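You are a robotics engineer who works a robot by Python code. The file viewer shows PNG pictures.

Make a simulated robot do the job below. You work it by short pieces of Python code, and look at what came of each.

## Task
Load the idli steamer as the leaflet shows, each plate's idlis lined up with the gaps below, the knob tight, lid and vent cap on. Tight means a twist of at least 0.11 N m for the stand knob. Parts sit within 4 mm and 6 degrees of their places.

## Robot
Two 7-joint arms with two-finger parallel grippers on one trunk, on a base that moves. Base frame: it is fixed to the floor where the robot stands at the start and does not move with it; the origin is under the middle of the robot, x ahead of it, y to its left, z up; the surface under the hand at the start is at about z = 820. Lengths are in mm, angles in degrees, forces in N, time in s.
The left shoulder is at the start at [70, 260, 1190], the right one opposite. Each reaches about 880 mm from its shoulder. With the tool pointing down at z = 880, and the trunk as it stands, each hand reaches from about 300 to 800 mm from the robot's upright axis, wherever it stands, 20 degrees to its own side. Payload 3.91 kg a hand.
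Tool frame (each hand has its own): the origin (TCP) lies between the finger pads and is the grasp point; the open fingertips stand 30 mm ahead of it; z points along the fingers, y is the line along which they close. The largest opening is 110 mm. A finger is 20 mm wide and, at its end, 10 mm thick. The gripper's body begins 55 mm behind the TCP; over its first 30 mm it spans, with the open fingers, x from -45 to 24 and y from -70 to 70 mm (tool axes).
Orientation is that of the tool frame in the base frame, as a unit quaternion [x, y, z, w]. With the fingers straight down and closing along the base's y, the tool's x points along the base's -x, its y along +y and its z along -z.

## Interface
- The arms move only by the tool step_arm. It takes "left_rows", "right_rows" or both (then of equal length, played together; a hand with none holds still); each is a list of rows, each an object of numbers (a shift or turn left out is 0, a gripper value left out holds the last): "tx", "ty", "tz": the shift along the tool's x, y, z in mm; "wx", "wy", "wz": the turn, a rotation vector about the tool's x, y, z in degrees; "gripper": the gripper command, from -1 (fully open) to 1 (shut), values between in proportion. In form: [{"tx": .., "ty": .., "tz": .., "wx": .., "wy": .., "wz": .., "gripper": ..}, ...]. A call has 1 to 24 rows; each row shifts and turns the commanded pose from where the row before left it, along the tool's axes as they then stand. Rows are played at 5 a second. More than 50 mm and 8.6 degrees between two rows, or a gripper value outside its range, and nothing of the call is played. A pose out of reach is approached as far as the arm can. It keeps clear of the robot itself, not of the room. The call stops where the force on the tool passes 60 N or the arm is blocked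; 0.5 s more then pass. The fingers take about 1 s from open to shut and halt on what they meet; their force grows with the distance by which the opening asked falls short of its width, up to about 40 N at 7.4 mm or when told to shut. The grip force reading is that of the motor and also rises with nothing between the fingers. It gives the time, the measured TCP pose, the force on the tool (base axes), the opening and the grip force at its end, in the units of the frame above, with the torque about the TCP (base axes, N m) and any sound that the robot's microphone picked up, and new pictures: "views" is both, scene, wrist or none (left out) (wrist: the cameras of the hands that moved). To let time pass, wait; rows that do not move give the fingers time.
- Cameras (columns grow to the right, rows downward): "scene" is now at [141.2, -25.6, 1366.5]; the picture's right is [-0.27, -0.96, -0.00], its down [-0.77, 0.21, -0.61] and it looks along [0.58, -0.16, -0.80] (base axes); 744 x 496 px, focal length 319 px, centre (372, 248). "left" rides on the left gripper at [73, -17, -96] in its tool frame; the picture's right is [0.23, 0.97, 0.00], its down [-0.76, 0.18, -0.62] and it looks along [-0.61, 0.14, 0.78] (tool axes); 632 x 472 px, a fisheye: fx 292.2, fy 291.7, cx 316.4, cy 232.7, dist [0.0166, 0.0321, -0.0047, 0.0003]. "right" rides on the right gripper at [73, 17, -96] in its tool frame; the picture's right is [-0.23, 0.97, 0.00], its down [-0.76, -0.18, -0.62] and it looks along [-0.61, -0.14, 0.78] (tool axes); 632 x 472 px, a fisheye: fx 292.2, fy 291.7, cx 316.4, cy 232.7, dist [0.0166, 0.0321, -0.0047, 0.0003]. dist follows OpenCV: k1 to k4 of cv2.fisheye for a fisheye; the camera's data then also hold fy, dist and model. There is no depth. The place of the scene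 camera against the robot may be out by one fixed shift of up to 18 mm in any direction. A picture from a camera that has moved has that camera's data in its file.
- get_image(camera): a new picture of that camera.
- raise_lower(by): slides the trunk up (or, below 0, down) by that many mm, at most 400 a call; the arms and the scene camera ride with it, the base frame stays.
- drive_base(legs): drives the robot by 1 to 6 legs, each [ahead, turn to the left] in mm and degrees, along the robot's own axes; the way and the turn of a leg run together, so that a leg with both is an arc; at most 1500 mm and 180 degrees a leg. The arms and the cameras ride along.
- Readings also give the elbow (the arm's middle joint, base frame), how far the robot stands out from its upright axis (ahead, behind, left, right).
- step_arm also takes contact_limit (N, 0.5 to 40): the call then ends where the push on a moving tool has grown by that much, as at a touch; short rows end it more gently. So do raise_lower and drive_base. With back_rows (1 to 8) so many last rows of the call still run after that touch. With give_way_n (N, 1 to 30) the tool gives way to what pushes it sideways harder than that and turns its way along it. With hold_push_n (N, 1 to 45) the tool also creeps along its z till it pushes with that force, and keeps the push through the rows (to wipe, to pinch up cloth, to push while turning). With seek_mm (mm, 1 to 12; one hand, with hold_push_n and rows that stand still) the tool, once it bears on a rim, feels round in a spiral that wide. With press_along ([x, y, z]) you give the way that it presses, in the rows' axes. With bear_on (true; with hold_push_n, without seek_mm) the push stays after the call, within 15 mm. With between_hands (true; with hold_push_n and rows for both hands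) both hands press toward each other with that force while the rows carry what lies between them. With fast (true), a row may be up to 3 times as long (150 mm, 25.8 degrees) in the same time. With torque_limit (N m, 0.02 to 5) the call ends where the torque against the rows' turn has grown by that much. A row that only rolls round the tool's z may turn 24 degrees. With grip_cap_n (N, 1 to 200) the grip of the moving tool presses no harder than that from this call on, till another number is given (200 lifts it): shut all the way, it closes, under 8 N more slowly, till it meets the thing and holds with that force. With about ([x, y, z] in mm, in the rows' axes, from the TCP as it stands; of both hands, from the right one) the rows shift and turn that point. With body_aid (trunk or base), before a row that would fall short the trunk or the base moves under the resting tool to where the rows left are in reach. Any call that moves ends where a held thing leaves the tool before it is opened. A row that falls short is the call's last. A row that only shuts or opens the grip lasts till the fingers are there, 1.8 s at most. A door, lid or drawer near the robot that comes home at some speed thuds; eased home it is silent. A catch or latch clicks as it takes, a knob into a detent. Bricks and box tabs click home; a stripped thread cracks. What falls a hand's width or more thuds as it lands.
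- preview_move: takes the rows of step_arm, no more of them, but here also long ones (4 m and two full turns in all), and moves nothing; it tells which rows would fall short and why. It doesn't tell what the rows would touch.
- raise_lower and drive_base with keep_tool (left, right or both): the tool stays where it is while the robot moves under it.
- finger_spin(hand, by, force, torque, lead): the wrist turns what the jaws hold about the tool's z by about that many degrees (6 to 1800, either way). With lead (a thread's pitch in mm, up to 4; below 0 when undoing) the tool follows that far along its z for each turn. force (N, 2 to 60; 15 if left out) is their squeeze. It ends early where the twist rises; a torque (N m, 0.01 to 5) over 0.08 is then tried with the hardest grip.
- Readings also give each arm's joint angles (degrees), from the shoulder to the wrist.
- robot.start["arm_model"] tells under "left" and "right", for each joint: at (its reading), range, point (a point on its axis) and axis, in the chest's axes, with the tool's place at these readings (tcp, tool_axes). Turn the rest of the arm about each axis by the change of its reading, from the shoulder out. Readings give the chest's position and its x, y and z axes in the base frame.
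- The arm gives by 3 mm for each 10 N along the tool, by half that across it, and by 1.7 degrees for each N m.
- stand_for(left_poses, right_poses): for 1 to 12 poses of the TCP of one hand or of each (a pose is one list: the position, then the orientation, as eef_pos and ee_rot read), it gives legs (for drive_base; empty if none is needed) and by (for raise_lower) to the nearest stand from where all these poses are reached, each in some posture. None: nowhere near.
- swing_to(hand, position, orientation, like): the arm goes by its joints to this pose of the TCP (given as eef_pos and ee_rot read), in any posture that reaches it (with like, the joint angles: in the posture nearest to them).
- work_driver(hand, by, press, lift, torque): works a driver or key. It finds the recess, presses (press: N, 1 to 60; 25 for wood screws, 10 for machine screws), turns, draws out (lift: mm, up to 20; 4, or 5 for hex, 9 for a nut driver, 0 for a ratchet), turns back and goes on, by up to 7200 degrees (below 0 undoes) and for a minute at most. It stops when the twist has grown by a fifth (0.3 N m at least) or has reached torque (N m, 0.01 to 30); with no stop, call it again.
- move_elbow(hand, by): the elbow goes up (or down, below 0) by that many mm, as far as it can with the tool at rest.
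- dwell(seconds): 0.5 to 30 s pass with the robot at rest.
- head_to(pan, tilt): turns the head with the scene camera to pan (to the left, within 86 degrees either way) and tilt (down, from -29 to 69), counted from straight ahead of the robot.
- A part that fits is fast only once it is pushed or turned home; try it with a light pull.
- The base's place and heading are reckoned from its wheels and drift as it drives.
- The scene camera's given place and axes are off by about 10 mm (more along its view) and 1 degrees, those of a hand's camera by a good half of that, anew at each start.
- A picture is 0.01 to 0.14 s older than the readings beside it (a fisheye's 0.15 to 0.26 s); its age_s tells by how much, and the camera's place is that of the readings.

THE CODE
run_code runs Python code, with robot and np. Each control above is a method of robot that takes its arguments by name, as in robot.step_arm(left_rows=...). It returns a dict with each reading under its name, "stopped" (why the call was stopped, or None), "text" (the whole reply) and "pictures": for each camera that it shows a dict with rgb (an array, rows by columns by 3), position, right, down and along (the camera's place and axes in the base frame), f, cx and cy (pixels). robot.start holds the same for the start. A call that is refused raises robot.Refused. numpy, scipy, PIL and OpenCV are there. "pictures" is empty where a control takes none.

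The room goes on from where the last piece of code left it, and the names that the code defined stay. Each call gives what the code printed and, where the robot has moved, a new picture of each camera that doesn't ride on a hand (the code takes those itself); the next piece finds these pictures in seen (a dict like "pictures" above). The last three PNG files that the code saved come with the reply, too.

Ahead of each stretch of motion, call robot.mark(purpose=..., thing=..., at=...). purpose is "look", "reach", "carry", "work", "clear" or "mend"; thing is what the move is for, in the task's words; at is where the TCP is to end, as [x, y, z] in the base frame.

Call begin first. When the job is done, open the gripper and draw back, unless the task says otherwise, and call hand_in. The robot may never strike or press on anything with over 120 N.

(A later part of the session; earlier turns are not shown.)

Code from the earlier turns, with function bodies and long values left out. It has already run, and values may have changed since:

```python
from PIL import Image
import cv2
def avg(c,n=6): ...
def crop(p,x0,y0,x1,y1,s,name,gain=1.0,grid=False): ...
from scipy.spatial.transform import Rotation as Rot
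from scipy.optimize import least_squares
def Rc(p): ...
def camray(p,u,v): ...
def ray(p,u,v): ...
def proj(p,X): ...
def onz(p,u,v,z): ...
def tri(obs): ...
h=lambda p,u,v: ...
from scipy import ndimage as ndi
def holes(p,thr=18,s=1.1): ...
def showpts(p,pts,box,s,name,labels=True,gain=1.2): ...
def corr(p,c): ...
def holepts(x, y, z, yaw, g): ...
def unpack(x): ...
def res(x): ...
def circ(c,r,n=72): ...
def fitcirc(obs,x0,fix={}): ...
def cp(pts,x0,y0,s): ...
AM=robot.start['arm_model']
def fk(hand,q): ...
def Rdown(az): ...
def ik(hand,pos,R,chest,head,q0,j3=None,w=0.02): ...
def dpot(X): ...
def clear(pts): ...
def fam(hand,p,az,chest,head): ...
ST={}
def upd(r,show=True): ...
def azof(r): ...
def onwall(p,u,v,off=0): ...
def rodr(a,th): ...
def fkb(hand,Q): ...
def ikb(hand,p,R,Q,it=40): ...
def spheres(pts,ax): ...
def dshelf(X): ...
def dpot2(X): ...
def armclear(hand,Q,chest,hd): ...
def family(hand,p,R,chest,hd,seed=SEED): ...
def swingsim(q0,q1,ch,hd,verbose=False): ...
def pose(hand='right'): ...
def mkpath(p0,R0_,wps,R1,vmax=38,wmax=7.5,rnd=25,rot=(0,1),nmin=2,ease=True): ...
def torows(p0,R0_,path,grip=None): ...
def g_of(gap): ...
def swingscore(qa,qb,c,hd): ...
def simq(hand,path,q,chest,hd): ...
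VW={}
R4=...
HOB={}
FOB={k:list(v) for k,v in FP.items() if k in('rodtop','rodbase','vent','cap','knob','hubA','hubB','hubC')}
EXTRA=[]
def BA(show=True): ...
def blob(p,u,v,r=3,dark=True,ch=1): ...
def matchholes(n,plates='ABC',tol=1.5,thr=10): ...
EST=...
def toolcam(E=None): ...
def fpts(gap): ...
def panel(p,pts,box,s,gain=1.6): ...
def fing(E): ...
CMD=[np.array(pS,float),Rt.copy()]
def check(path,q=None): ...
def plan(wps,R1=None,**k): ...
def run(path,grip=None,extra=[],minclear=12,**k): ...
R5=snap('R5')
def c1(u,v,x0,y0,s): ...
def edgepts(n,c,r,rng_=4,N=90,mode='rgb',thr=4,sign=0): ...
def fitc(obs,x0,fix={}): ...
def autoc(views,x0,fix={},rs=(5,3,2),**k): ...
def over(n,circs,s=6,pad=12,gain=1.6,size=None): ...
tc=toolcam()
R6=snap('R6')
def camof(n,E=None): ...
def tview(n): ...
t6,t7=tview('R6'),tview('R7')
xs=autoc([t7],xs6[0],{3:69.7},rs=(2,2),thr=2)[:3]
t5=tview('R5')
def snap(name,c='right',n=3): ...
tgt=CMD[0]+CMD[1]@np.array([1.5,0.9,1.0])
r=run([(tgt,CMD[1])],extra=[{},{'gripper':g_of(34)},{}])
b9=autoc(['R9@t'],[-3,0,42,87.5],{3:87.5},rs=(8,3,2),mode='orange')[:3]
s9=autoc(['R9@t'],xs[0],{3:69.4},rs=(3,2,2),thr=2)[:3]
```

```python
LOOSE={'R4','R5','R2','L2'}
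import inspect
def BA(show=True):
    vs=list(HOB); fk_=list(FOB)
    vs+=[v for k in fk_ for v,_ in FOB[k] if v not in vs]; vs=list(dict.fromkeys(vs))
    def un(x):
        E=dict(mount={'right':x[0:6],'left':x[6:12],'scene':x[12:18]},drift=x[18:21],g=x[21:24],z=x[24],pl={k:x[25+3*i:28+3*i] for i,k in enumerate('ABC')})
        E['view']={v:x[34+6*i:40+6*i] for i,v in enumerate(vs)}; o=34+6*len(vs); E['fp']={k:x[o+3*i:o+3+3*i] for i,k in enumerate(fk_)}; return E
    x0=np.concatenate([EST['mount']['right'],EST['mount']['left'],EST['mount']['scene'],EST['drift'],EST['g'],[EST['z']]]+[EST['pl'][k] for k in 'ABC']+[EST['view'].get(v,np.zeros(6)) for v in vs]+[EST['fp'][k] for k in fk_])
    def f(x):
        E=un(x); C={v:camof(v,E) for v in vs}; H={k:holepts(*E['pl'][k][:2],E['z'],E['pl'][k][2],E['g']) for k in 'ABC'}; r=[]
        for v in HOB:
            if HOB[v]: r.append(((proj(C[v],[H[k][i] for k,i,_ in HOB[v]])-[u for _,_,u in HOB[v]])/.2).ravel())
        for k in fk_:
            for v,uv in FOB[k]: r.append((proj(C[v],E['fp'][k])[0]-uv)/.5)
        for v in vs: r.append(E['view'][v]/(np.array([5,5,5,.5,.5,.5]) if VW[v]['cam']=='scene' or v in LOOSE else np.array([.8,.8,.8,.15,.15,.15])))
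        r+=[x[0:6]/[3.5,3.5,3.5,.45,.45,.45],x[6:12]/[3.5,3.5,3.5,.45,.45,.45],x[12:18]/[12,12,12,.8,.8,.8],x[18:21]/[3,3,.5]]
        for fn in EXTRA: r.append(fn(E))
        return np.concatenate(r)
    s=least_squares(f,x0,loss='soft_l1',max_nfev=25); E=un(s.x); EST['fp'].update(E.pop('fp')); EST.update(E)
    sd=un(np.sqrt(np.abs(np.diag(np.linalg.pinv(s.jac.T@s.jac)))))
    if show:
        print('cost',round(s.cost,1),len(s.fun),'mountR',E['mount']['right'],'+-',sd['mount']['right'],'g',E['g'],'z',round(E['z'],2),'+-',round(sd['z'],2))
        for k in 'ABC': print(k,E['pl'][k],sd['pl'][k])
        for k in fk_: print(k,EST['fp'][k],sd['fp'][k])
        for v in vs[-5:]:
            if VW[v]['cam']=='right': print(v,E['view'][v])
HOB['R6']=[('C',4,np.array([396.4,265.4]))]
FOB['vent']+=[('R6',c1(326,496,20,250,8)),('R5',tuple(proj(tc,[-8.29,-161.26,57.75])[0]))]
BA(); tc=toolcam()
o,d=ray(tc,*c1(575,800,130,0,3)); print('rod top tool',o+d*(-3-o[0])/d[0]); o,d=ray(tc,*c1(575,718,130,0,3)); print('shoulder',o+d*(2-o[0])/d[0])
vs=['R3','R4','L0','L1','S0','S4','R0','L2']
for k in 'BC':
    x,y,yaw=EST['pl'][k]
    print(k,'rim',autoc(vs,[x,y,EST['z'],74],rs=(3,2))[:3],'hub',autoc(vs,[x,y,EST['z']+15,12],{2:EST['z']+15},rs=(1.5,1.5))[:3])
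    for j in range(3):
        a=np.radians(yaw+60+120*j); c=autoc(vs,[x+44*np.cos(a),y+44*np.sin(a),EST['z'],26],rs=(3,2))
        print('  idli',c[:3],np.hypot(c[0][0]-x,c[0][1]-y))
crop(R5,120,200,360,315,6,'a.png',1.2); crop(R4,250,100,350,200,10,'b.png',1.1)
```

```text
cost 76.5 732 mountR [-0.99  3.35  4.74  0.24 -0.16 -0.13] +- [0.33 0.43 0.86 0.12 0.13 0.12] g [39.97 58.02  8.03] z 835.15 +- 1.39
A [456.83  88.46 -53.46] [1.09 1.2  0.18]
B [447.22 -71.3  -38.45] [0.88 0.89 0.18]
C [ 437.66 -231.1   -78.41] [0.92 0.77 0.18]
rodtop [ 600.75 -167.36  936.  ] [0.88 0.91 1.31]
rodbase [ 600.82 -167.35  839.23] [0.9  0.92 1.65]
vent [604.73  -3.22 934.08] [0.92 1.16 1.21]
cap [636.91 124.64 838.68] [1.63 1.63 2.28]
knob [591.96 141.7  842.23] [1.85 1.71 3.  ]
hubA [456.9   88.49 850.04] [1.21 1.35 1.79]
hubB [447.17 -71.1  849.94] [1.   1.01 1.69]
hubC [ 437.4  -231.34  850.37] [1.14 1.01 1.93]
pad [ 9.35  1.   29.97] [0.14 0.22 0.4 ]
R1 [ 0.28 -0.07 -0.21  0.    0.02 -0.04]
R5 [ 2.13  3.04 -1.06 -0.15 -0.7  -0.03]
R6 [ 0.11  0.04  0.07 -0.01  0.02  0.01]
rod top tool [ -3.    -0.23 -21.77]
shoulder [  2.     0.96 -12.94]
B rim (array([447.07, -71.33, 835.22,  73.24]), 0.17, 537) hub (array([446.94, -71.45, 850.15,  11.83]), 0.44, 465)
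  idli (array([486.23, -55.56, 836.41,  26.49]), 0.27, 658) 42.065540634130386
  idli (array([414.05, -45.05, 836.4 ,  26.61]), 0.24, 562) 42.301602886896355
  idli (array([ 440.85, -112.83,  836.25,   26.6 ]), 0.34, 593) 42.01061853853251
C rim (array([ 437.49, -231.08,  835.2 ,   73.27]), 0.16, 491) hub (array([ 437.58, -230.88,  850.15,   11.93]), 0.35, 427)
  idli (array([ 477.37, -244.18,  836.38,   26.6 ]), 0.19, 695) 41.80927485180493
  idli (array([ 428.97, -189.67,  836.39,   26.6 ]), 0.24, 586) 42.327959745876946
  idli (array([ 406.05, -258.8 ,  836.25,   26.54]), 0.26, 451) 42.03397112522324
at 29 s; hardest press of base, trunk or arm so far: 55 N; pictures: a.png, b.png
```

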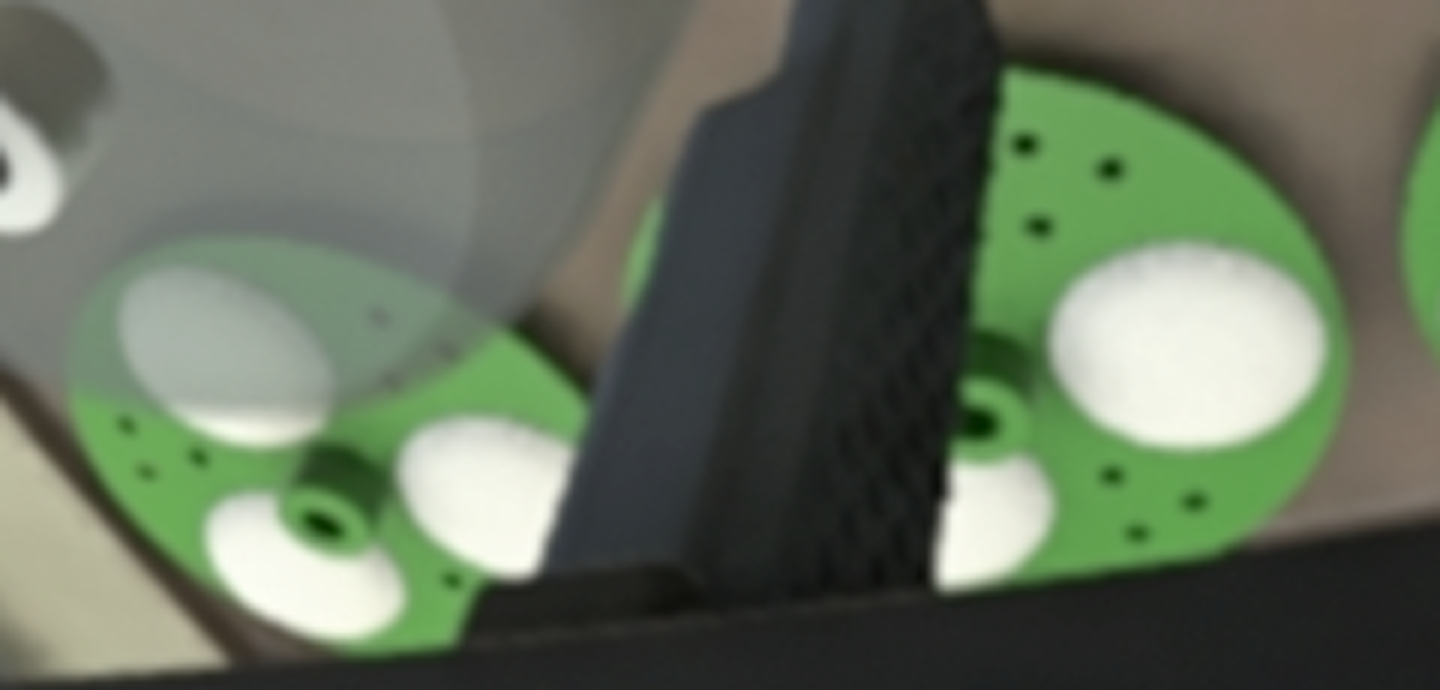

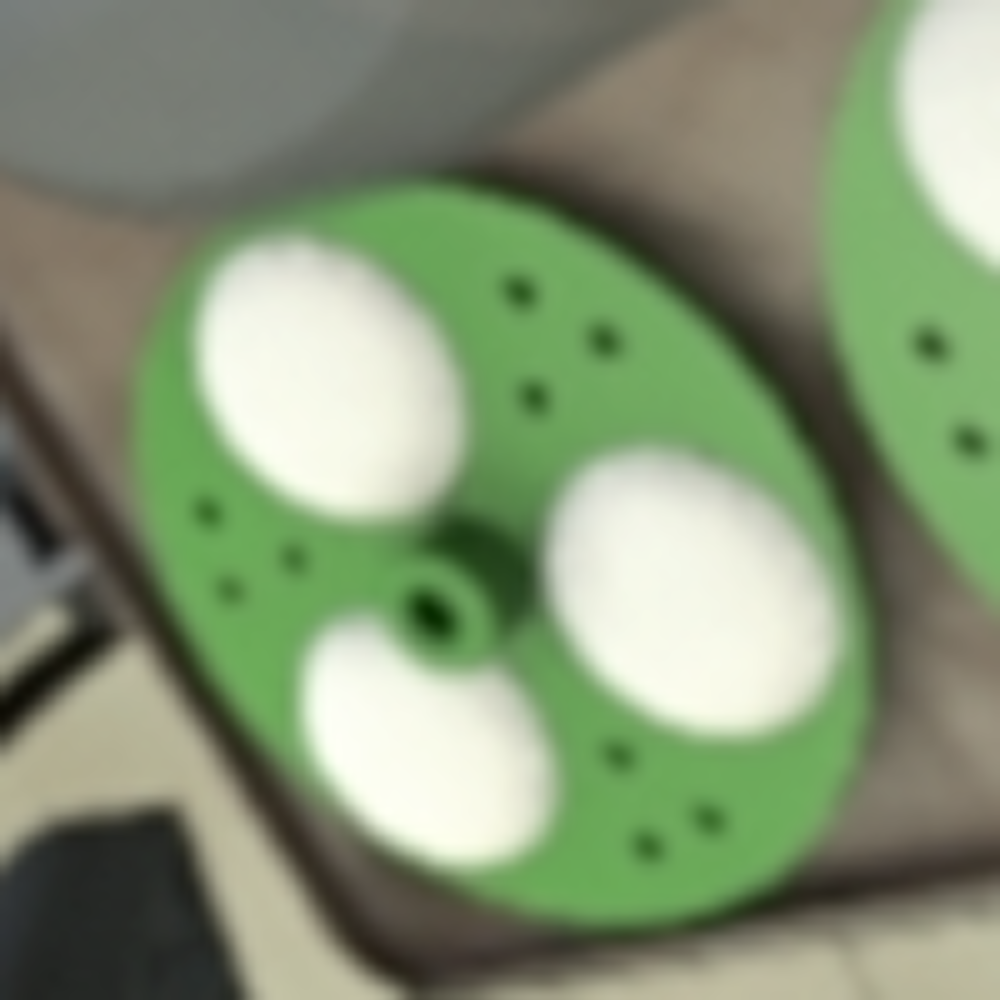

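```python
ROD=np.array([705.8,-469.0]); RODTOP=935.8
CMD[0]=np.array([708.9,-469.3,914.0])
def simq(hand,path,q,chest,hd):
    Rb=Rot.from_euler('z',hd,degrees=True).as_matrix(); Q=np.array(q,float)[None]; out=[]
    full=[list(v) for v in AM[hand]['range']]
    for p,R in path:
        soft=[list(v) for v in full]; soft[4]=[min(-73,Q[0,4]),73]; soft[2]=[min(-134,Q[0,2]),134]
        AM[hand]['range']=soft; Q2,e=ikb(hand,Rb.T@(p-chest),Rb.T@R,Q,10); AM[hand]['range']=full
        if e[0]>1: Q2,e=ikb(hand,Rb.T@(p-chest),Rb.T@R,Q2,10)
        Q=Q2; out.append(Q[0])
    return np.array(out)
def settle(name):
    upd(robot.dwell(seconds=0.5),False); return snap(name)
pC=EST['pl']['C']
pa=plan([(708.9,-469.3,985),(650,-335,985),(575,-245,945),(450,-231,920),(pC[0],pC[1],905)],pC[2]+60,vmax=42,rnd=22,rot=(.3,.9)); print(check(pa)[0])
for p_,R_ in pa: print(p_.round(0),end=' ')
robot.mark(purpose='reach',thing='first idli plate',at=[pC[0],pC[1],905])
r=run(pa,grip=g_of(34))
settle('R10'); crop(VW['R10'],0,0,632,472,2,'a.png',1.2)
```

```text
n=13 shelf 75 pot 70 ikerr 0.0 qend [ 100.   60. -127.  139.  -67.  -18.   22.] elbow [ 472. -442. 1266.]
[ 709. -469.  937.] [ 708. -466.  977.] [ 692. -431.  985.] [ 676. -394.  985.] [ 659. -356.  985.] [ 639. -322.  979.] [ 614. -292.  966.] [ 589. -262.  953.] [ 556. -243.  941.] [ 516. -238.  933.] [ 477. -234.  925.] [ 448. -231.  915.] [ 438. -231.  905.] plan: n=13 shelf 75 pot 70 ikerr 0.0 qend [ 100.   60. -127.  139.  -67.  -18.   22.] elbow [ 472. -442. 1266.] | every row is in reach
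t 32.2 stop: None | pos [437.2, -230.1, 904.5] az -18.5 F [-0.6, -0.2, -0.2] T [-0.01, -0.01, -0.01] gap 34.0 gf 0.1 
   q [95.9, 61.3, -122.5, 138.8, -68.9, -18.3, 22.2] el [471.1, -445.5, 1259.4] chest [11.1, 2.1, 1252.1]
   meas-cmd [-0.46  1.   -0.5 ] [ 0.11 -0.02 -0.12] arm clear [array([118.]), array([67.])]
   > right joints allow a turn about the tool's z of: [150.0, -190.0]
at 33 s; hardest press of base, trunk or arm so far: 55 N; pictures: scene, a.png
```

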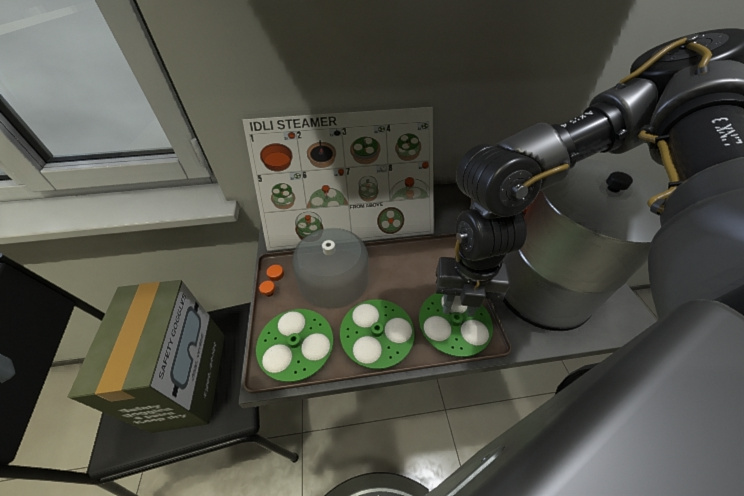

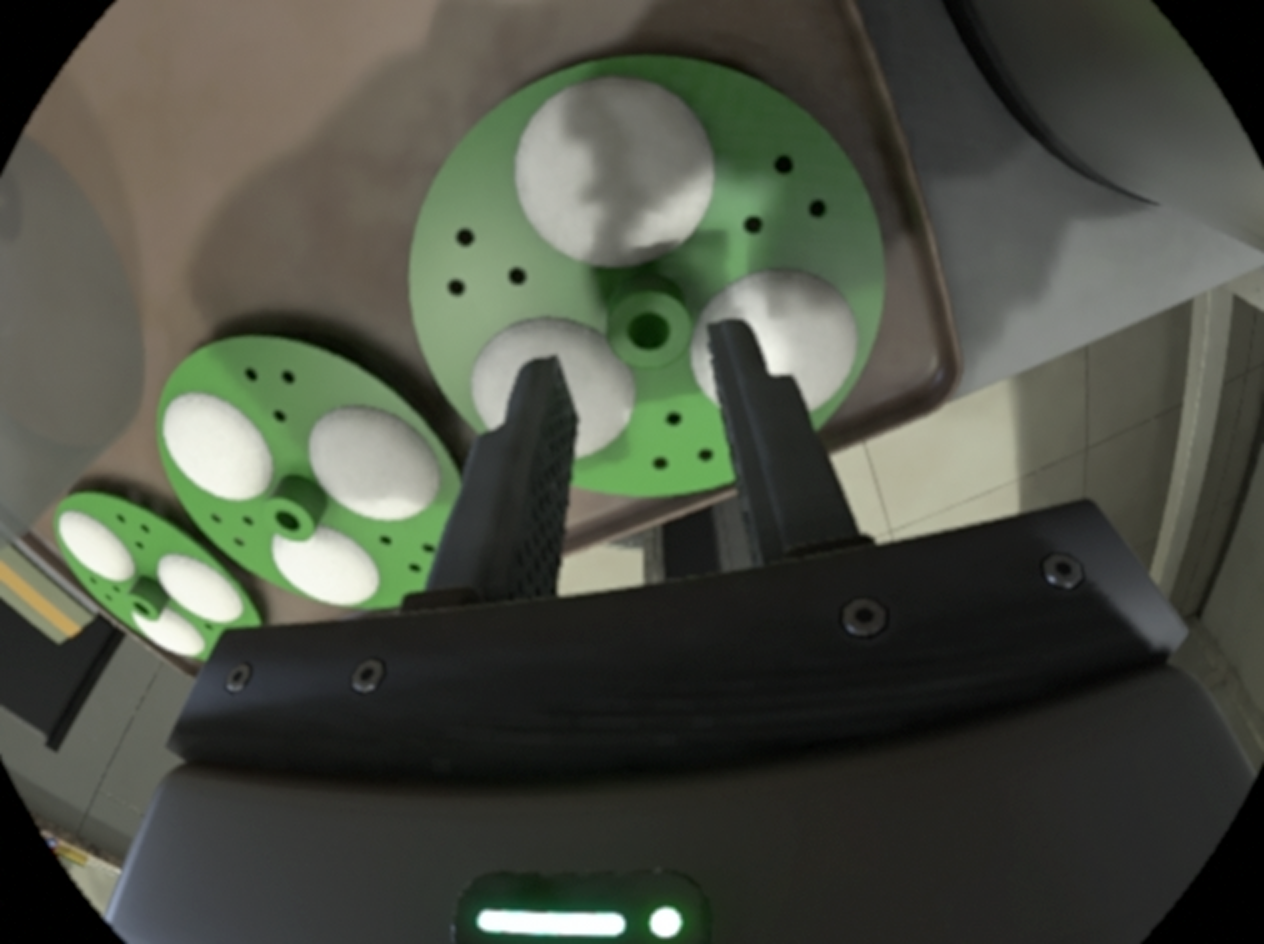

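```python
GEO=np.array([40,58,8.03])
def platepose(n,x0,free6=False,rad=None,thr=25):
    # x0: x,y,z(tool),yaw(tool)
    p=VW[n]; x=np.r_[np.array(x0,float),0,0][:6]
    def P3(x):
        H=holepts(0,0,0,x[3],GEO); return H@Rot.from_rotvec(np.radians([x[4],x[5],0])).as_matrix().T+x[:3]
    for it in range(2):
        uv=proj(tc,P3(x)); obs=[]
        for i in range(9):
            rp=2.3*292/np.linalg.norm(P3(x)[i]-tc['position']); rr_=int(round(rp*1.5+1))
            g_=ndi.gaussian_filter(p['rgb'][...,1].astype(float),rp*.6); u,v=uv[i]; w=9 if it==0 else 3
            if not(12<u<620 and 12<v<460): continue
            sub=g_[int(v)-w:int(v)+w+1,int(u)-w:int(u)+w+1]; j=np.unravel_index(sub.argmin(),sub.shape)
            b=blob(p,int(u)-w+j[1],int(v)-w+j[0],rr_)
            if not np.isfinite(b[0]): continue
            a=np.linspace(0,6.28,12); ring=p['rgb'][(b[1]+rr_*np.sin(a)).round().astype(int),(b[0]+rr_*np.cos(a)).round().astype(int)].astype(float)
            if (ring[:,1]>ring[:,0]*1.1).all() and (ring[:,1]>ring[:,2]*1.1).all() and p['rgb'][int(round(b[1])),int(round(b[0])),1]<.6*ring[:,1].mean(): obs.append((i,b))
        idx=[o[0] for o in obs]; U=np.array([o[1] for o in obs]); k=6 if free6 else 4
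        s=least_squares(lambda y:(proj(tc,P3(np.r_[y,np.zeros(6-k)])[idx])-U).ravel(),x[:k],loss='soft_l1',f_scale=.4); x=np.r_[s.x,np.zeros(6-k)]
    return x,round(float(np.std(s.fun)),2),idx
print(platepose('R10',[0,0,69,60])); print(platepose('R10',[0,0,69,60],True))
print(matchholes('R10')); BA(); tc=toolcam()
print(platepose('R10',[0,0,69,60]))
cam=camof('R10'); x,y,yaw=EST['pl']['A']; pts=[]
def dome(cx,cy,h,kind):
    r=np.linspace(0,26.5,40); zz=h*np.sqrt(1-(r/26.5)**2) if kind=='e' else h*(1-(r/26.5)**2)
    P3=np.vstack([circ([cx,cy,EST['z']+z_],r_,60) for r_,z_ in zip(r,zz)]); uv=proj(cam,P3).astype(np.float32); return cv2.convexHull(uv)[:,0]
ims=[]
for h_,kind in((5,'e'),(8,'e'),(8,'s')):
    pts=np.vstack([dome(x+42*np.cos(np.radians(yaw+60+120*j)),y+42*np.sin(np.radians(yaw+60+120*j)),h_,kind) for j in range(3)])
    showpts(VW['R10'],pts,(20,245,135,335),6,'t.png',False,1); ims.append(np.array(Image.open('t.png')))
Image.fromarray(np.vstack([np.hstack(ims[:2]),np.hstack([ims[2],ims[2]*0])])).save('a.png')
```

```text
(array([-0.12,  2.71, 67.84, 59.99,  0.  ,  0.  ]), 0.19, [0, 1, 2, 3, 4, 5, 6, 7, 8])
(array([-0.14,  2.81, 67.91, 60.14,  0.69, -0.02]), 0.16, [0, 1, 2, 3, 4, 5, 6, 7, 8])
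26
cost 99.9 790 mountR [-1.06  3.52  4.66  0.29 -0.14 -0.1 ] +- [0.29 0.41 0.84 0.11 0.11 0.12] g [40.   58.05  8.02] z 835.1 +- 1.15
A [456.65  88.84 -53.54] [0.99 1.04 0.16]
B [446.85 -71.02 -38.5 ] [0.72 0.74 0.16]
C [ 437.13 -230.92  -78.46] [0.67 0.59 0.16]
rodtop [ 600.39 -167.29  936.  ] [0.77 0.76 1.17]
rodbase [ 600.45 -167.29  839.13] [0.79 0.78 1.46]
vent [604.55  -3.05 934.13] [0.87 1.04 1.1 ]
cap [636.83 124.83 838.63] [1.59 1.52 2.13]
knob [591.92 141.97 842.15] [1.81 1.6  2.9 ]
hubA [456.7   88.87 850.03] [1.12 1.21 1.63]
hubB [446.81 -70.82 849.89] [0.87 0.89 1.52]
hubC [ 436.88 -231.17  850.31] [0.95 0.88 1.77]
pad [ 9.35  1.03 29.97] [0.14 0.21 0.4 ]
R1 [ 0.34 -0.09 -0.16 -0.02 -0.   -0.04]
R5 [ 2.32  3.22 -0.89 -0.2  -0.76 -0.01]
R6 [ 0.05  0.25  0.17 -0.04  0.02  0.03]
R10 [ 0.08 -0.36 -0.23  0.16  0.09 -0.02]
(array([-0.04,  2.75, 67.77, 60.01,  0.  ,  0.  ]), 0.19, [0, 1, 2, 3, 4, 5, 6, 7, 8])
at 33 s; hardest press of base, trunk or arm so far: 55 N; pictures: t.png, a.png
```

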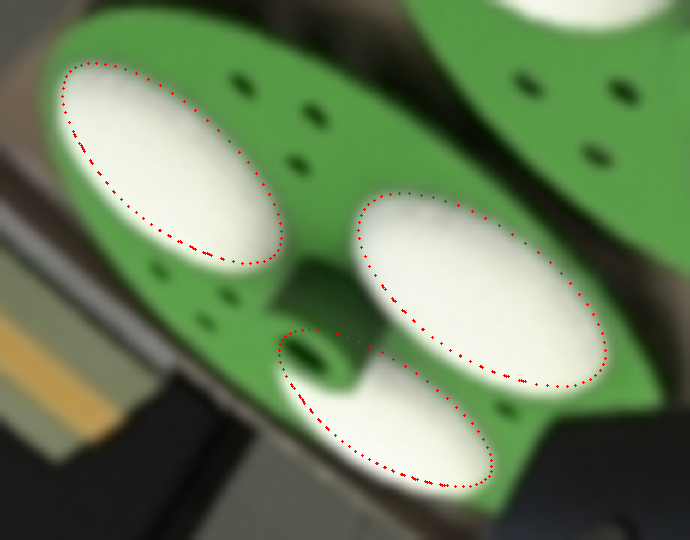

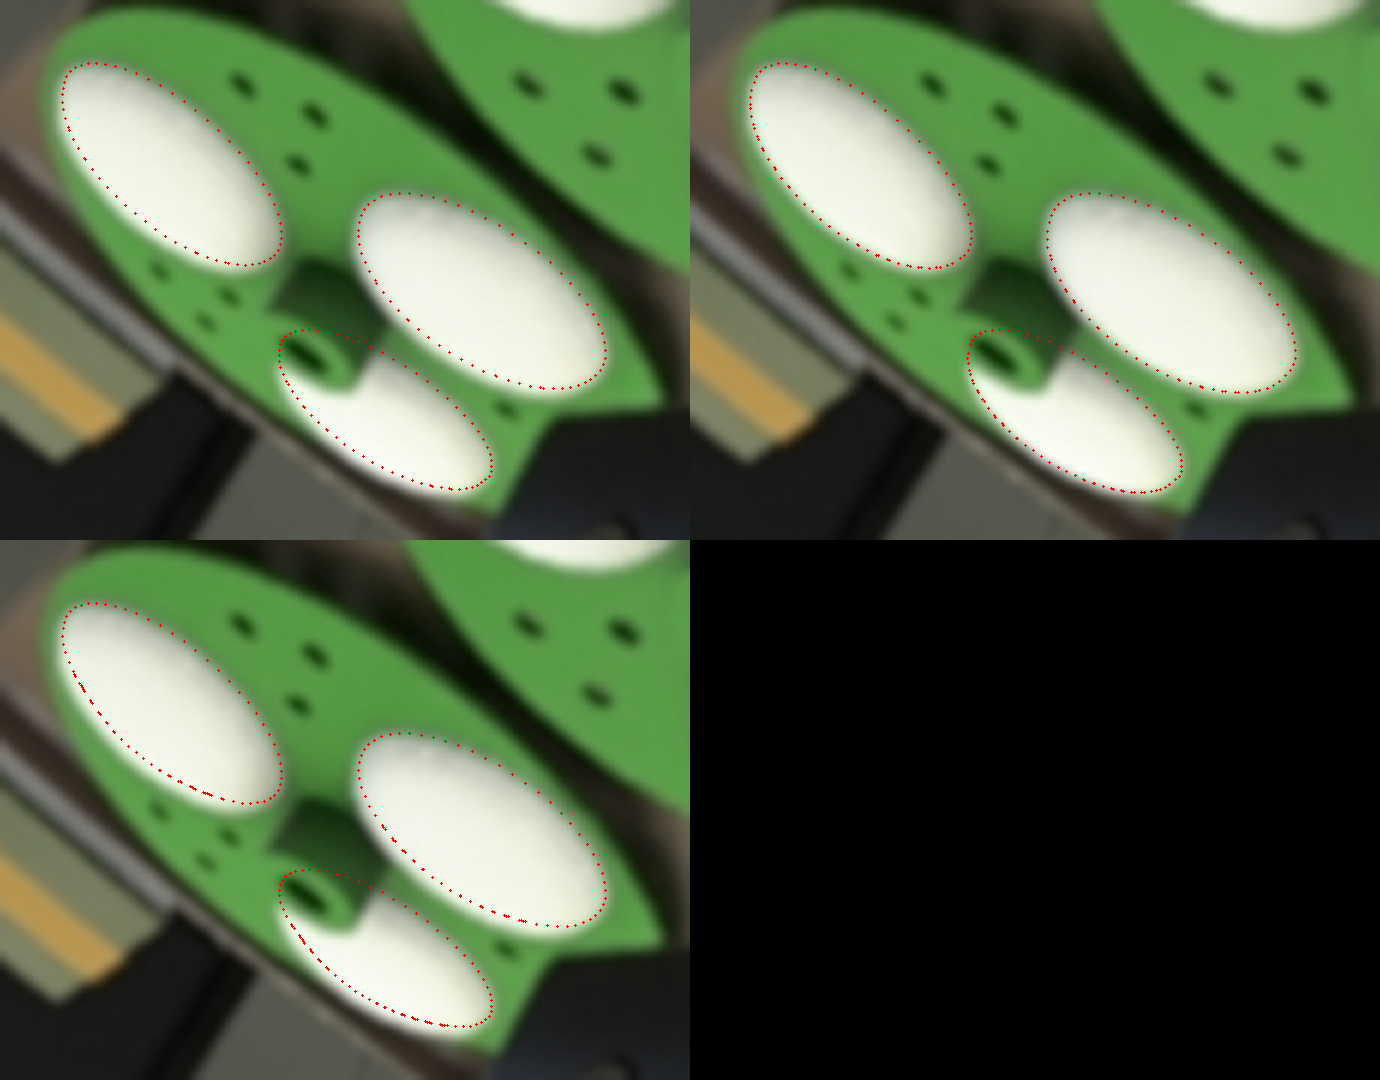

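```python
def grab_hub(x,name,depth=37.2):
    tgt=CMD[0]+CMD[1]@np.array([x[0],x[1],x[2]-depth]); mid=CMD[0]+CMD[1]@np.array([x[0],x[1],x[2]-depth-14])
    robot.mark(purpose='reach',thing=name,at=list(tgt))
    r=run(plan([mid,tgt],vmax=8,rnd=4,ease=False),grip=g_of(32),contact_limit=3)
    if r['stopped']: return r
    r=upd(robot.step_arm(right_rows=[{'gripper':1}])); return r
r=grab_hub([-0.04,2.5,67.8],'first idli plate')
snap('R11'); crop(VW['R11'],130,0,510,330,3,'a.png',1.3)
print(platepose('R11',[0,0,37.3,60]),platepose('R11',[0,0,37.3,60],True))
```

```text
plan: n=4 shelf 121 pot 46 ikerr 0.0 qend [  91.   61. -123.  135.  -66.  -22.   18.] elbow [ 470. -445. 1237.] | every row is in reach
t 34.3 stop: None | pos [436.7, -233.4, 873.3] az -18.4 F [0.1, -0.2, 0.5] T [0.0, 0.0, -0.01] gap 32.0 gf 0.1 
   q [90.5, 61.3, -122.9, 135.0, -65.5, -22.2, 17.7] el [471.6, -442.3, 1237.7] chest [10.9, 2.4, 1252.0]
   meas-cmd [-0.14  0.06 -1.1 ] [ 0.11 -0.02 -0.  ] arm clear [array([136.]), array([43.])]
   > right joints allow a turn about the tool's z of: [150.0, -190.0]
t 35.1 stop: None | pos [436.9, -233.5, 873.3] az -18.4 F [-0.5, 0.9, -0.8] T [0.05, -0.01, 0.02] gap 23.2 gf 40.2 
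   q [90.4, 61.4, -122.9, 135.0, -65.4, -22.2, 17.5] el [470.9, -443.5, 1238.9] chest [10.7, 2.4, 1252.0]
(array([-1.22,  0.01, 37.52, 60.06,  0.  ,  0.  ]), 0.22, [0, 1, 2, 3, 5, 6, 7, 8]) (array([-1.2 , -0.04, 37.46, 59.98, -0.29,  0.02]), 0.21, [0, 1, 2, 3, 5, 6, 7, 8])
at 35 s; hardest press of base, trunk or arm so far: 55 N; pictures: scene, a.png
```

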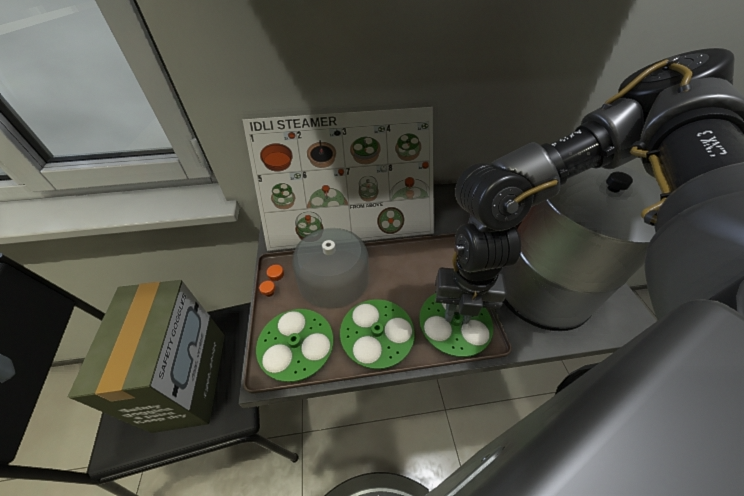

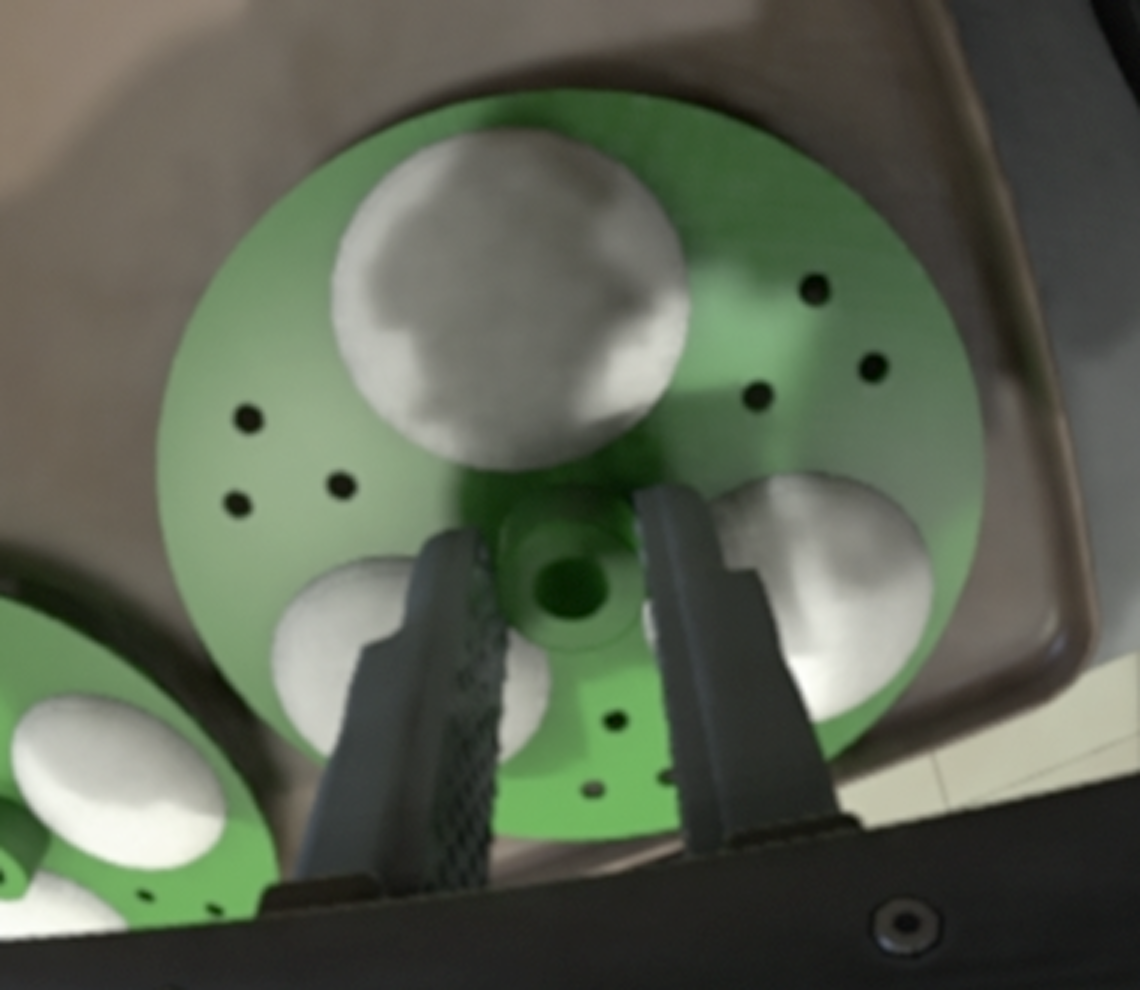

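```python
def carry_to(hub,z,name,pre,az=-3.5):
    R1=Rdown(az); t=np.r_[ROD,0]-R1@np.array([hub[0],hub[1],0]); t[2]=z
    robot.mark(purpose='carry',thing=name,at=list(t))
    pa=plan(pre+[(657,-335,z+2),(t[0]-6,t[1]+20,z+3),t],az,vmax=38,rnd=22,rot=(.1,.7))
    return run(pa)
p0=CMD[0]
r=carry_to([-1.2,0],995,'first idli plate',[(p0[0],p0[1],905),(565,-243,965)])
settle('R12'); crop(VW['R12'],0,0,632,472,2,'a.png',1.4)
print(platepose('R12',[-1.2,0,37.5,60],True))
```

```text
plan: n=14 shelf 65 pot 60 ikerr 0.1 qend [ 110.   59. -134.   54.  -74.   24.  -72.] elbow [ 470. -440. 1302.] | every row is in reach
t 38.3 stop: None | pos [706.5, -468.6, 994.0] az -3.7 F [-1.0, -0.2, -0.4] T [0.0, 0.01, -0.01] gap 23.2 gf 39.8 
   q [109.7, 60.0, -132.0, 53.7, -75.5, 22.3, -72.9] el [470.3, -442.2, 1300.9] chest [12.1, 2.0, 1247.6]
   meas-cmd [-0.5   0.47 -1.  ] [-0.11  0.12 -0.17] arm clear [array([75.]), array([92.])]
   > right joints allow a turn about the tool's z of: [250.0, -100.0]
(array([-1.32,  0.05, 37.42, 60.2 ,  0.45, -0.54]), 0.19, [0, 1, 2, 3, 5, 6])
at 39 s; hardest press of base, trunk or arm so far: 55 N; pictures: scene, a.png
```

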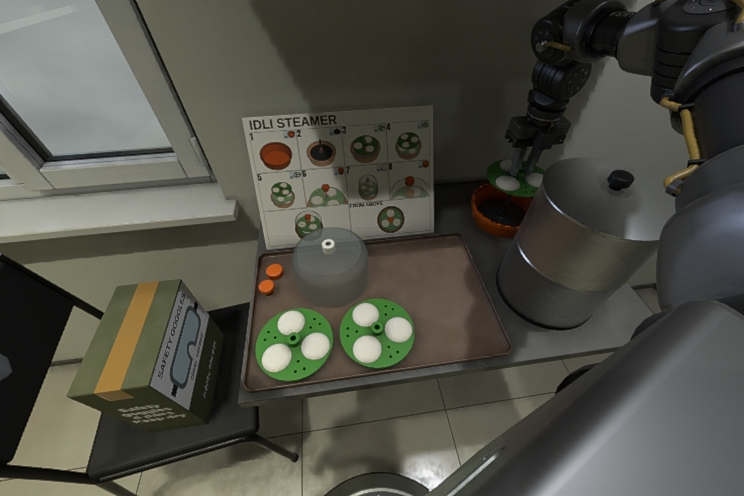

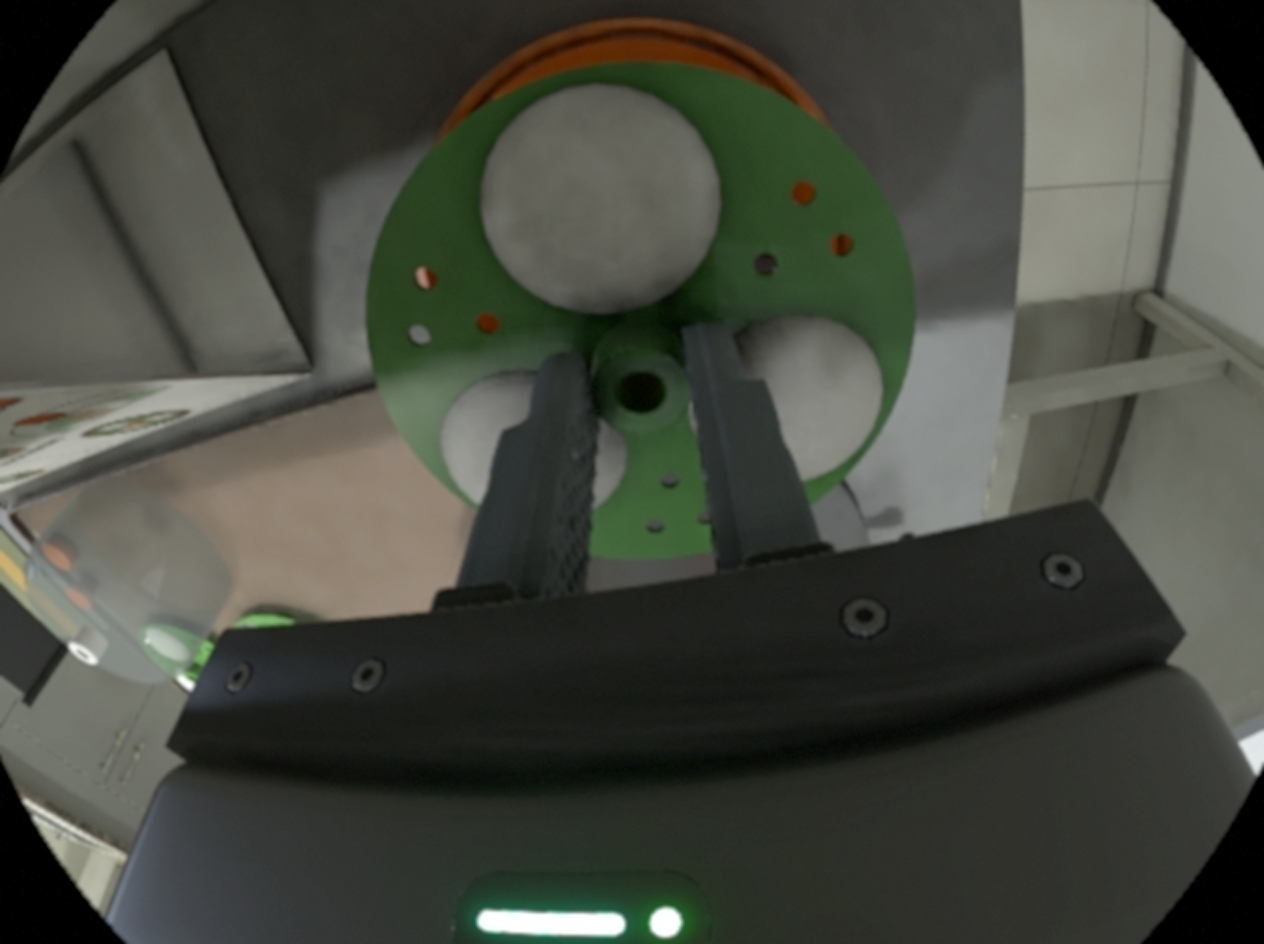

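```python
def bowlfit(n,zt,vmaxpx=None,fixz=True):
    x=np.array([-1.5,0,zt,87.5])
    for rg in (4,2,2):
        pts=[q for q in edgepts(n+'@t',x[:3],x[3],rg,N=180,mode='orange') if vmaxpx is None or q[1]<vmaxpx]
        x,m,nn=fitc([(n+'@t',pts)],x,{3:87.5,2:zt} if fixz else {3:87.5})
    return x,m,nn
print('R9',bowlfit('R9',41,fixz=False),'R7c',bowlfit('R7c',113.6,fixz=False),bowlfit('R7c',113.6,62))
for zt in (120.5,121.7,123): print(bowlfit('R12',zt,60))
print(bowlfit('R12',121.7,60,False))
```

```text
R9 (array([-2.9 , -0.24, 41.05, 87.5 ]), 0.14, 144) R7c (array([ -4.97,  -0.74, 113.64,  87.5 ]), 0.13, 146) (array([ -4.93,  -0.55, 113.6 ,  87.5 ]), 0.06, 48)
(array([  0.47,  -0.39, 120.5 ,  87.5 ]), 0.12, 50)
(array([  0.63,  -0.34, 121.7 ,  87.5 ]), 0.07, 51)
(array([  0.78,  -0.28, 123.  ,  87.5 ]), 0.05, 52)
(array([  0.79,  -0.28, 123.05,  87.5 ]), 0.05, 52)
at 39 s; hardest press of base, trunk or arm so far: 55 N; pictures: none, as the robot has not moved
```

```python
def slide_on(dxy,zend,name,lim=3):
    t=CMD[0]+CMD[1]@np.array([dxy[0],dxy[1],0]); z0=CMD[0][2]
    robot.mark(purpose='carry',thing=name,at=[t[0],t[1],zend])
    zs=[z0-2,z0-6]+list(np.linspace(z0-11,zend+6,max(2,int((z0-17-zend)/6))))+[zend+3,zend,zend-3,zend-6]
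    return run([(np.array([t[0],t[1],z_]),CMD[1]) for z_ in zs],contact_limit=lim)
r=slide_on([1.9,-0.3],891,'first idli plate')
settle('R13'); crop(VW['R13'],130,0,510,330,3,'a.png',1.6)
print(platepose('R13',[-1.2,0,37.5,60],True),ST['right_wrist_force'])
```

```text
plan: n=20 shelf 76 pot 51 ikerr 0.0 qend [  92.   57. -129.   48.  -60.   25.  -69.] elbow [ 484. -426. 1236.] | every row is in reach
t 44.2 stop: stopped in row 20 (right hand): the force on the tool changed by as much as was asked; the commanded pose now lies on the row's line, as far along as the tool got | pos [707.8, -469.1, 890.4] az -3.7 F [0.4, 0.1, -2.0] T [-0.02, 0.0, 0.01] gap 23.2 gf 40.4 
   q [92.9, 58.1, -128.5, 49.2, -62.2, 23.7, -69.3] el [481.7, -429.7, 1240.5] chest [12.0, 2.0, 1247.5]
   meas-cmd [0. 0. 0.] [0. 0. 0.] arm clear [array([126.]), array([56.])]
   > right joints allow a turn about the tool's z of: [260.0, -110.0]
   > stopped in row 20 (right hand): the force on the tool changed by as much as was asked; the commanded pose now lies on the row's line, as far along as the tool got
(array([-1.21,  0.05, 37.79, 60.08,  0.09,  0.37]), 0.05, [0, 1, 2, 6, 7, 8]) [0.8, 0.2, -0.7]
at 45 s; hardest press of base, trunk or arm so far: 55 N; pictures: scene, a.png
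```

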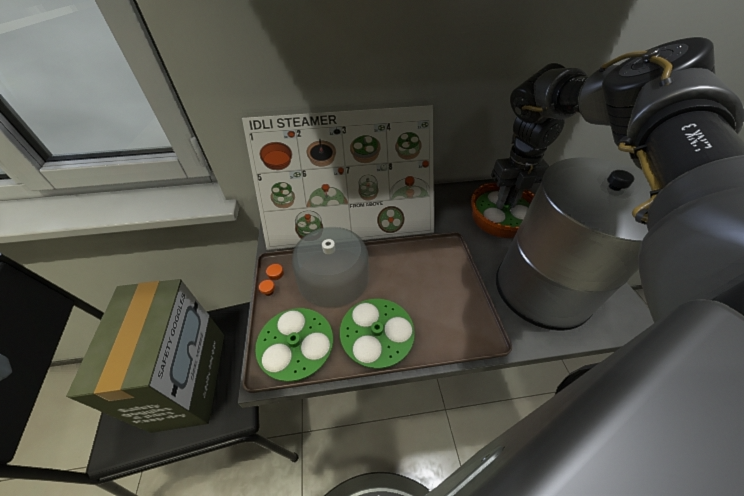

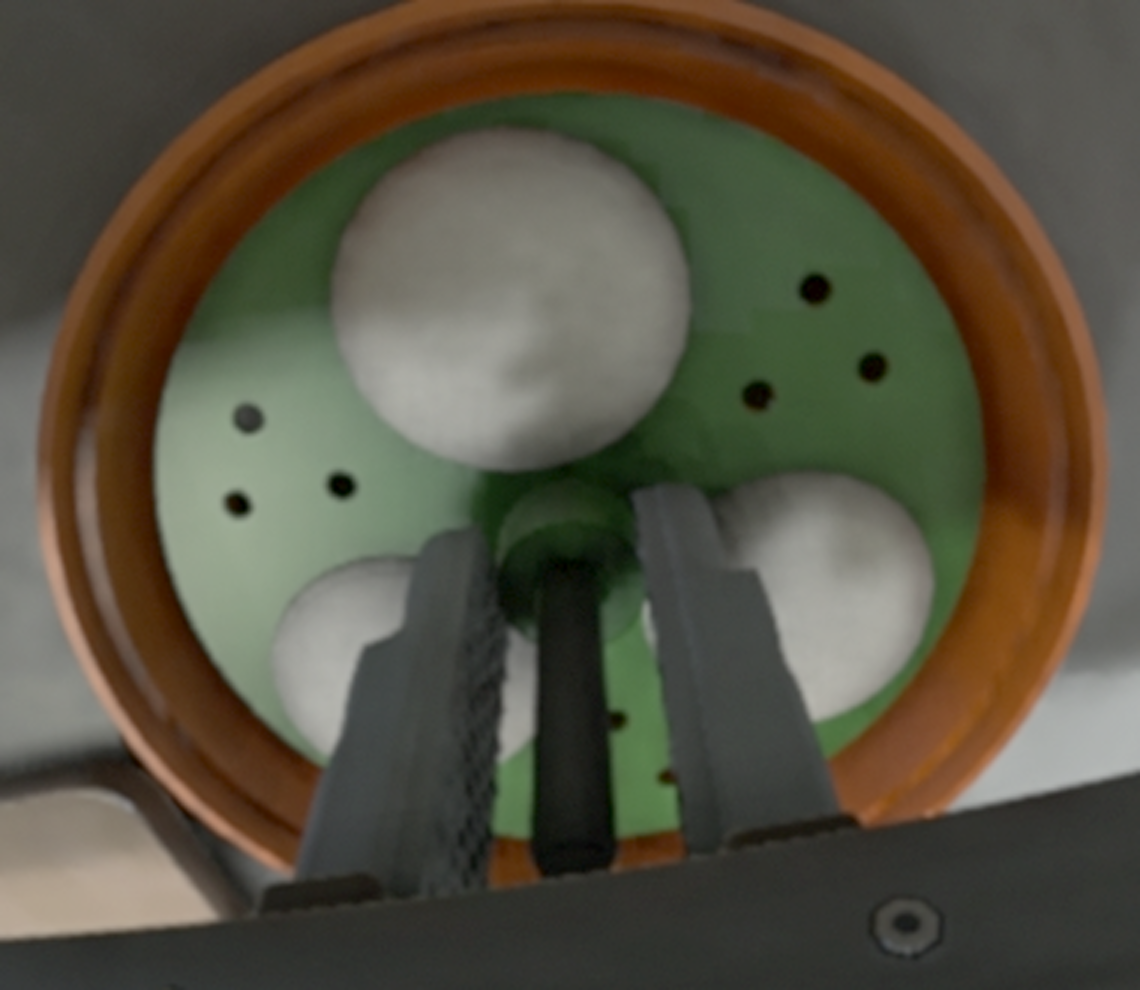

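```python
def release(name,gap=32,down=0.8):
    robot.mark(purpose='clear',thing=name,at=list(CMD[0]))
    return run([(CMD[0]+[0,0,-down],CMD[1])],extra=[{'gripper':g_of(gap)},{}])
r=release('first idli plate')
snap('R14'); x1=platepose('R14',[-1.2,0,37.5,60],True); print(x1,bowlfit('R14',17,fixz=False))
def worldyaw(x,n): return azof({'right_ee_rot':Rot.from_matrix(VW[n]['Rt']).as_quat()})-x[3]
print('gap dir',worldyaw(x1[0],'R14'),'centre',pose()[0]+pose()[1]@x1[0][:3])
pB=EST['pl']['B']; p0=CMD[0].copy()
pa=plan([(p0[0],p0[1],990),(650,-335,985),(560,-220,945),(462,-85,922),(pB[0],pB[1],905)],pB[2],vmax=44,rnd=22,rot=(.3,.9)); print(check(pa)[0])
for p_,R_ in pa: print(p_.round(0),end=' ')
```

```text
plan: n=1 shelf 128 pot 54 ikerr 0.0 qend [  92.   58. -128.   49.  -62.   24.  -69.] elbow [ 482. -428. 1239.] | every row is in reach
t 45.5 stop: None | pos [709.4, -468.2, 890.7] az -3.7 F [-0.1, 0.2, 0.0] T [0.01, -0.04, 0.0] gap 32.0 gf 0.2 
   q [92.6, 57.9, -128.5, 48.8, -62.0, 24.0, -69.3] el [481.8, -430.3, 1239.9] chest [11.8, 2.1, 1247.6]
   meas-cmd [1.6 0.9 1.1] [0. 0. 0.] arm clear [array([127.]), array([55.])]
   > right joints allow a turn about the tool's z of: [260.0, -110.0]
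(array([-1.35,  0.04, 36.53, 60.18,  0.38, -0.03]), 0.08, [0, 1, 2, 4, 6, 7, 8]) (array([-2.7 , -0.17, 18.15, 87.5 ]), 0.17, 113)
gap dir -63.8531685959041 centre [ 708.04 -468.22  854.17]
n=15 shelf 69 pot 68 ikerr 0.0 qend [  96.   31. -119.  130.  -66.  -12.   64.] elbow [ 543. -261. 1268.]
[ 708. -469.  913.] [ 708. -469.  956.] [ 701. -454.  989.] [ 684. -414.  988.] [ 667. -375.  986.] [ 649. -337.  984.] [ 625. -303.  974.] [ 600. -271.  963.] [ 574. -238.  951.] [ 549. -205.  942.] [ 524. -171.  937.] [ 499. -136.  931.] [ 474. -102.  925.] [455. -79. 914.] [447. -71. 905.]
at 46 s; hardest press of base, trunk or arm so far: 55 N; pictures: scene
```

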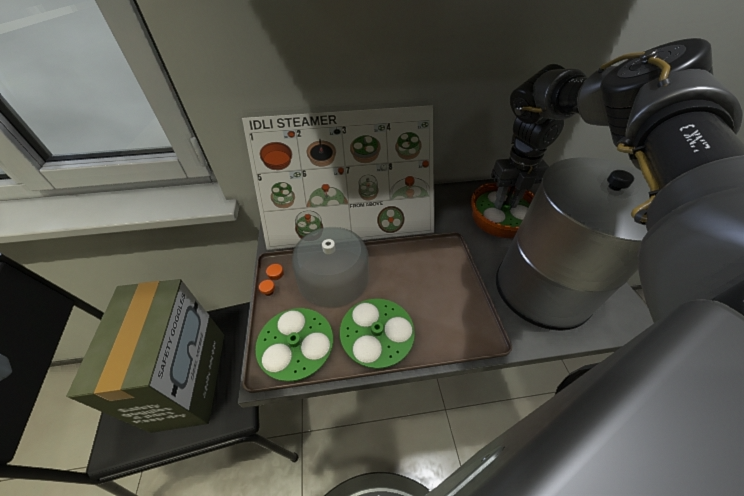

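```python
pa=plan([(p0[0],p0[1],1000),(650,-335,985),(560,-220,945),(462,-85,922),(pB[0],pB[1],905)],pB[2],vmax=44,rnd=18,rot=(.3,.9))
for p_,R_ in pa[:4]: print(p_.round(0),end=' ')
robot.mark(purpose='reach',thing='second idli plate',at=[pB[0],pB[1],905])
r=run(pa,grip=g_of(32))
settle('R15'); crop(VW['R15'],0,0,632,472,2,'a.png',1.2)
xB=platepose('R15',[0,0,69,0]); print(xB)
```

```text
[ 708. -469.  914.] [ 708. -469.  957.] [ 705. -462.  997.] [ 687. -422.  995.] plan: n=15 shelf 70 pot 68 ikerr 0.0 qend [  95.   31. -118.  130.  -67.  -12.   64.] elbow [ 543. -262. 1266.] | every row is in reach
t 49.0 stop: None | pos [446.4, -71.0, 907.6] az -38.3 F [0.2, 0.7, 0.6] T [0.02, 0.0, 0.01] gap 32.0 gf 0.0 
   q [92.9, 32.2, -114.6, 129.7, -70.5, -12.5, 63.7] el [544.5, -264.7, 1258.1] chest [11.9, 2.0, 1253.7]
   meas-cmd [-0.45  0.02  2.6 ] [0.04 0.11 0.22] arm clear [array([103.]), array([130.])]
   > right joints allow a turn about the tool's z of: [100.0, -230.0]
(array([-0.79,  1.74, 71.34,  0.09,  0.  ,  0.  ]), 0.03, [0, 1, 2, 4])
at 49 s; hardest press of base, trunk or arm so far: 55 N; pictures: scene, a.png
```

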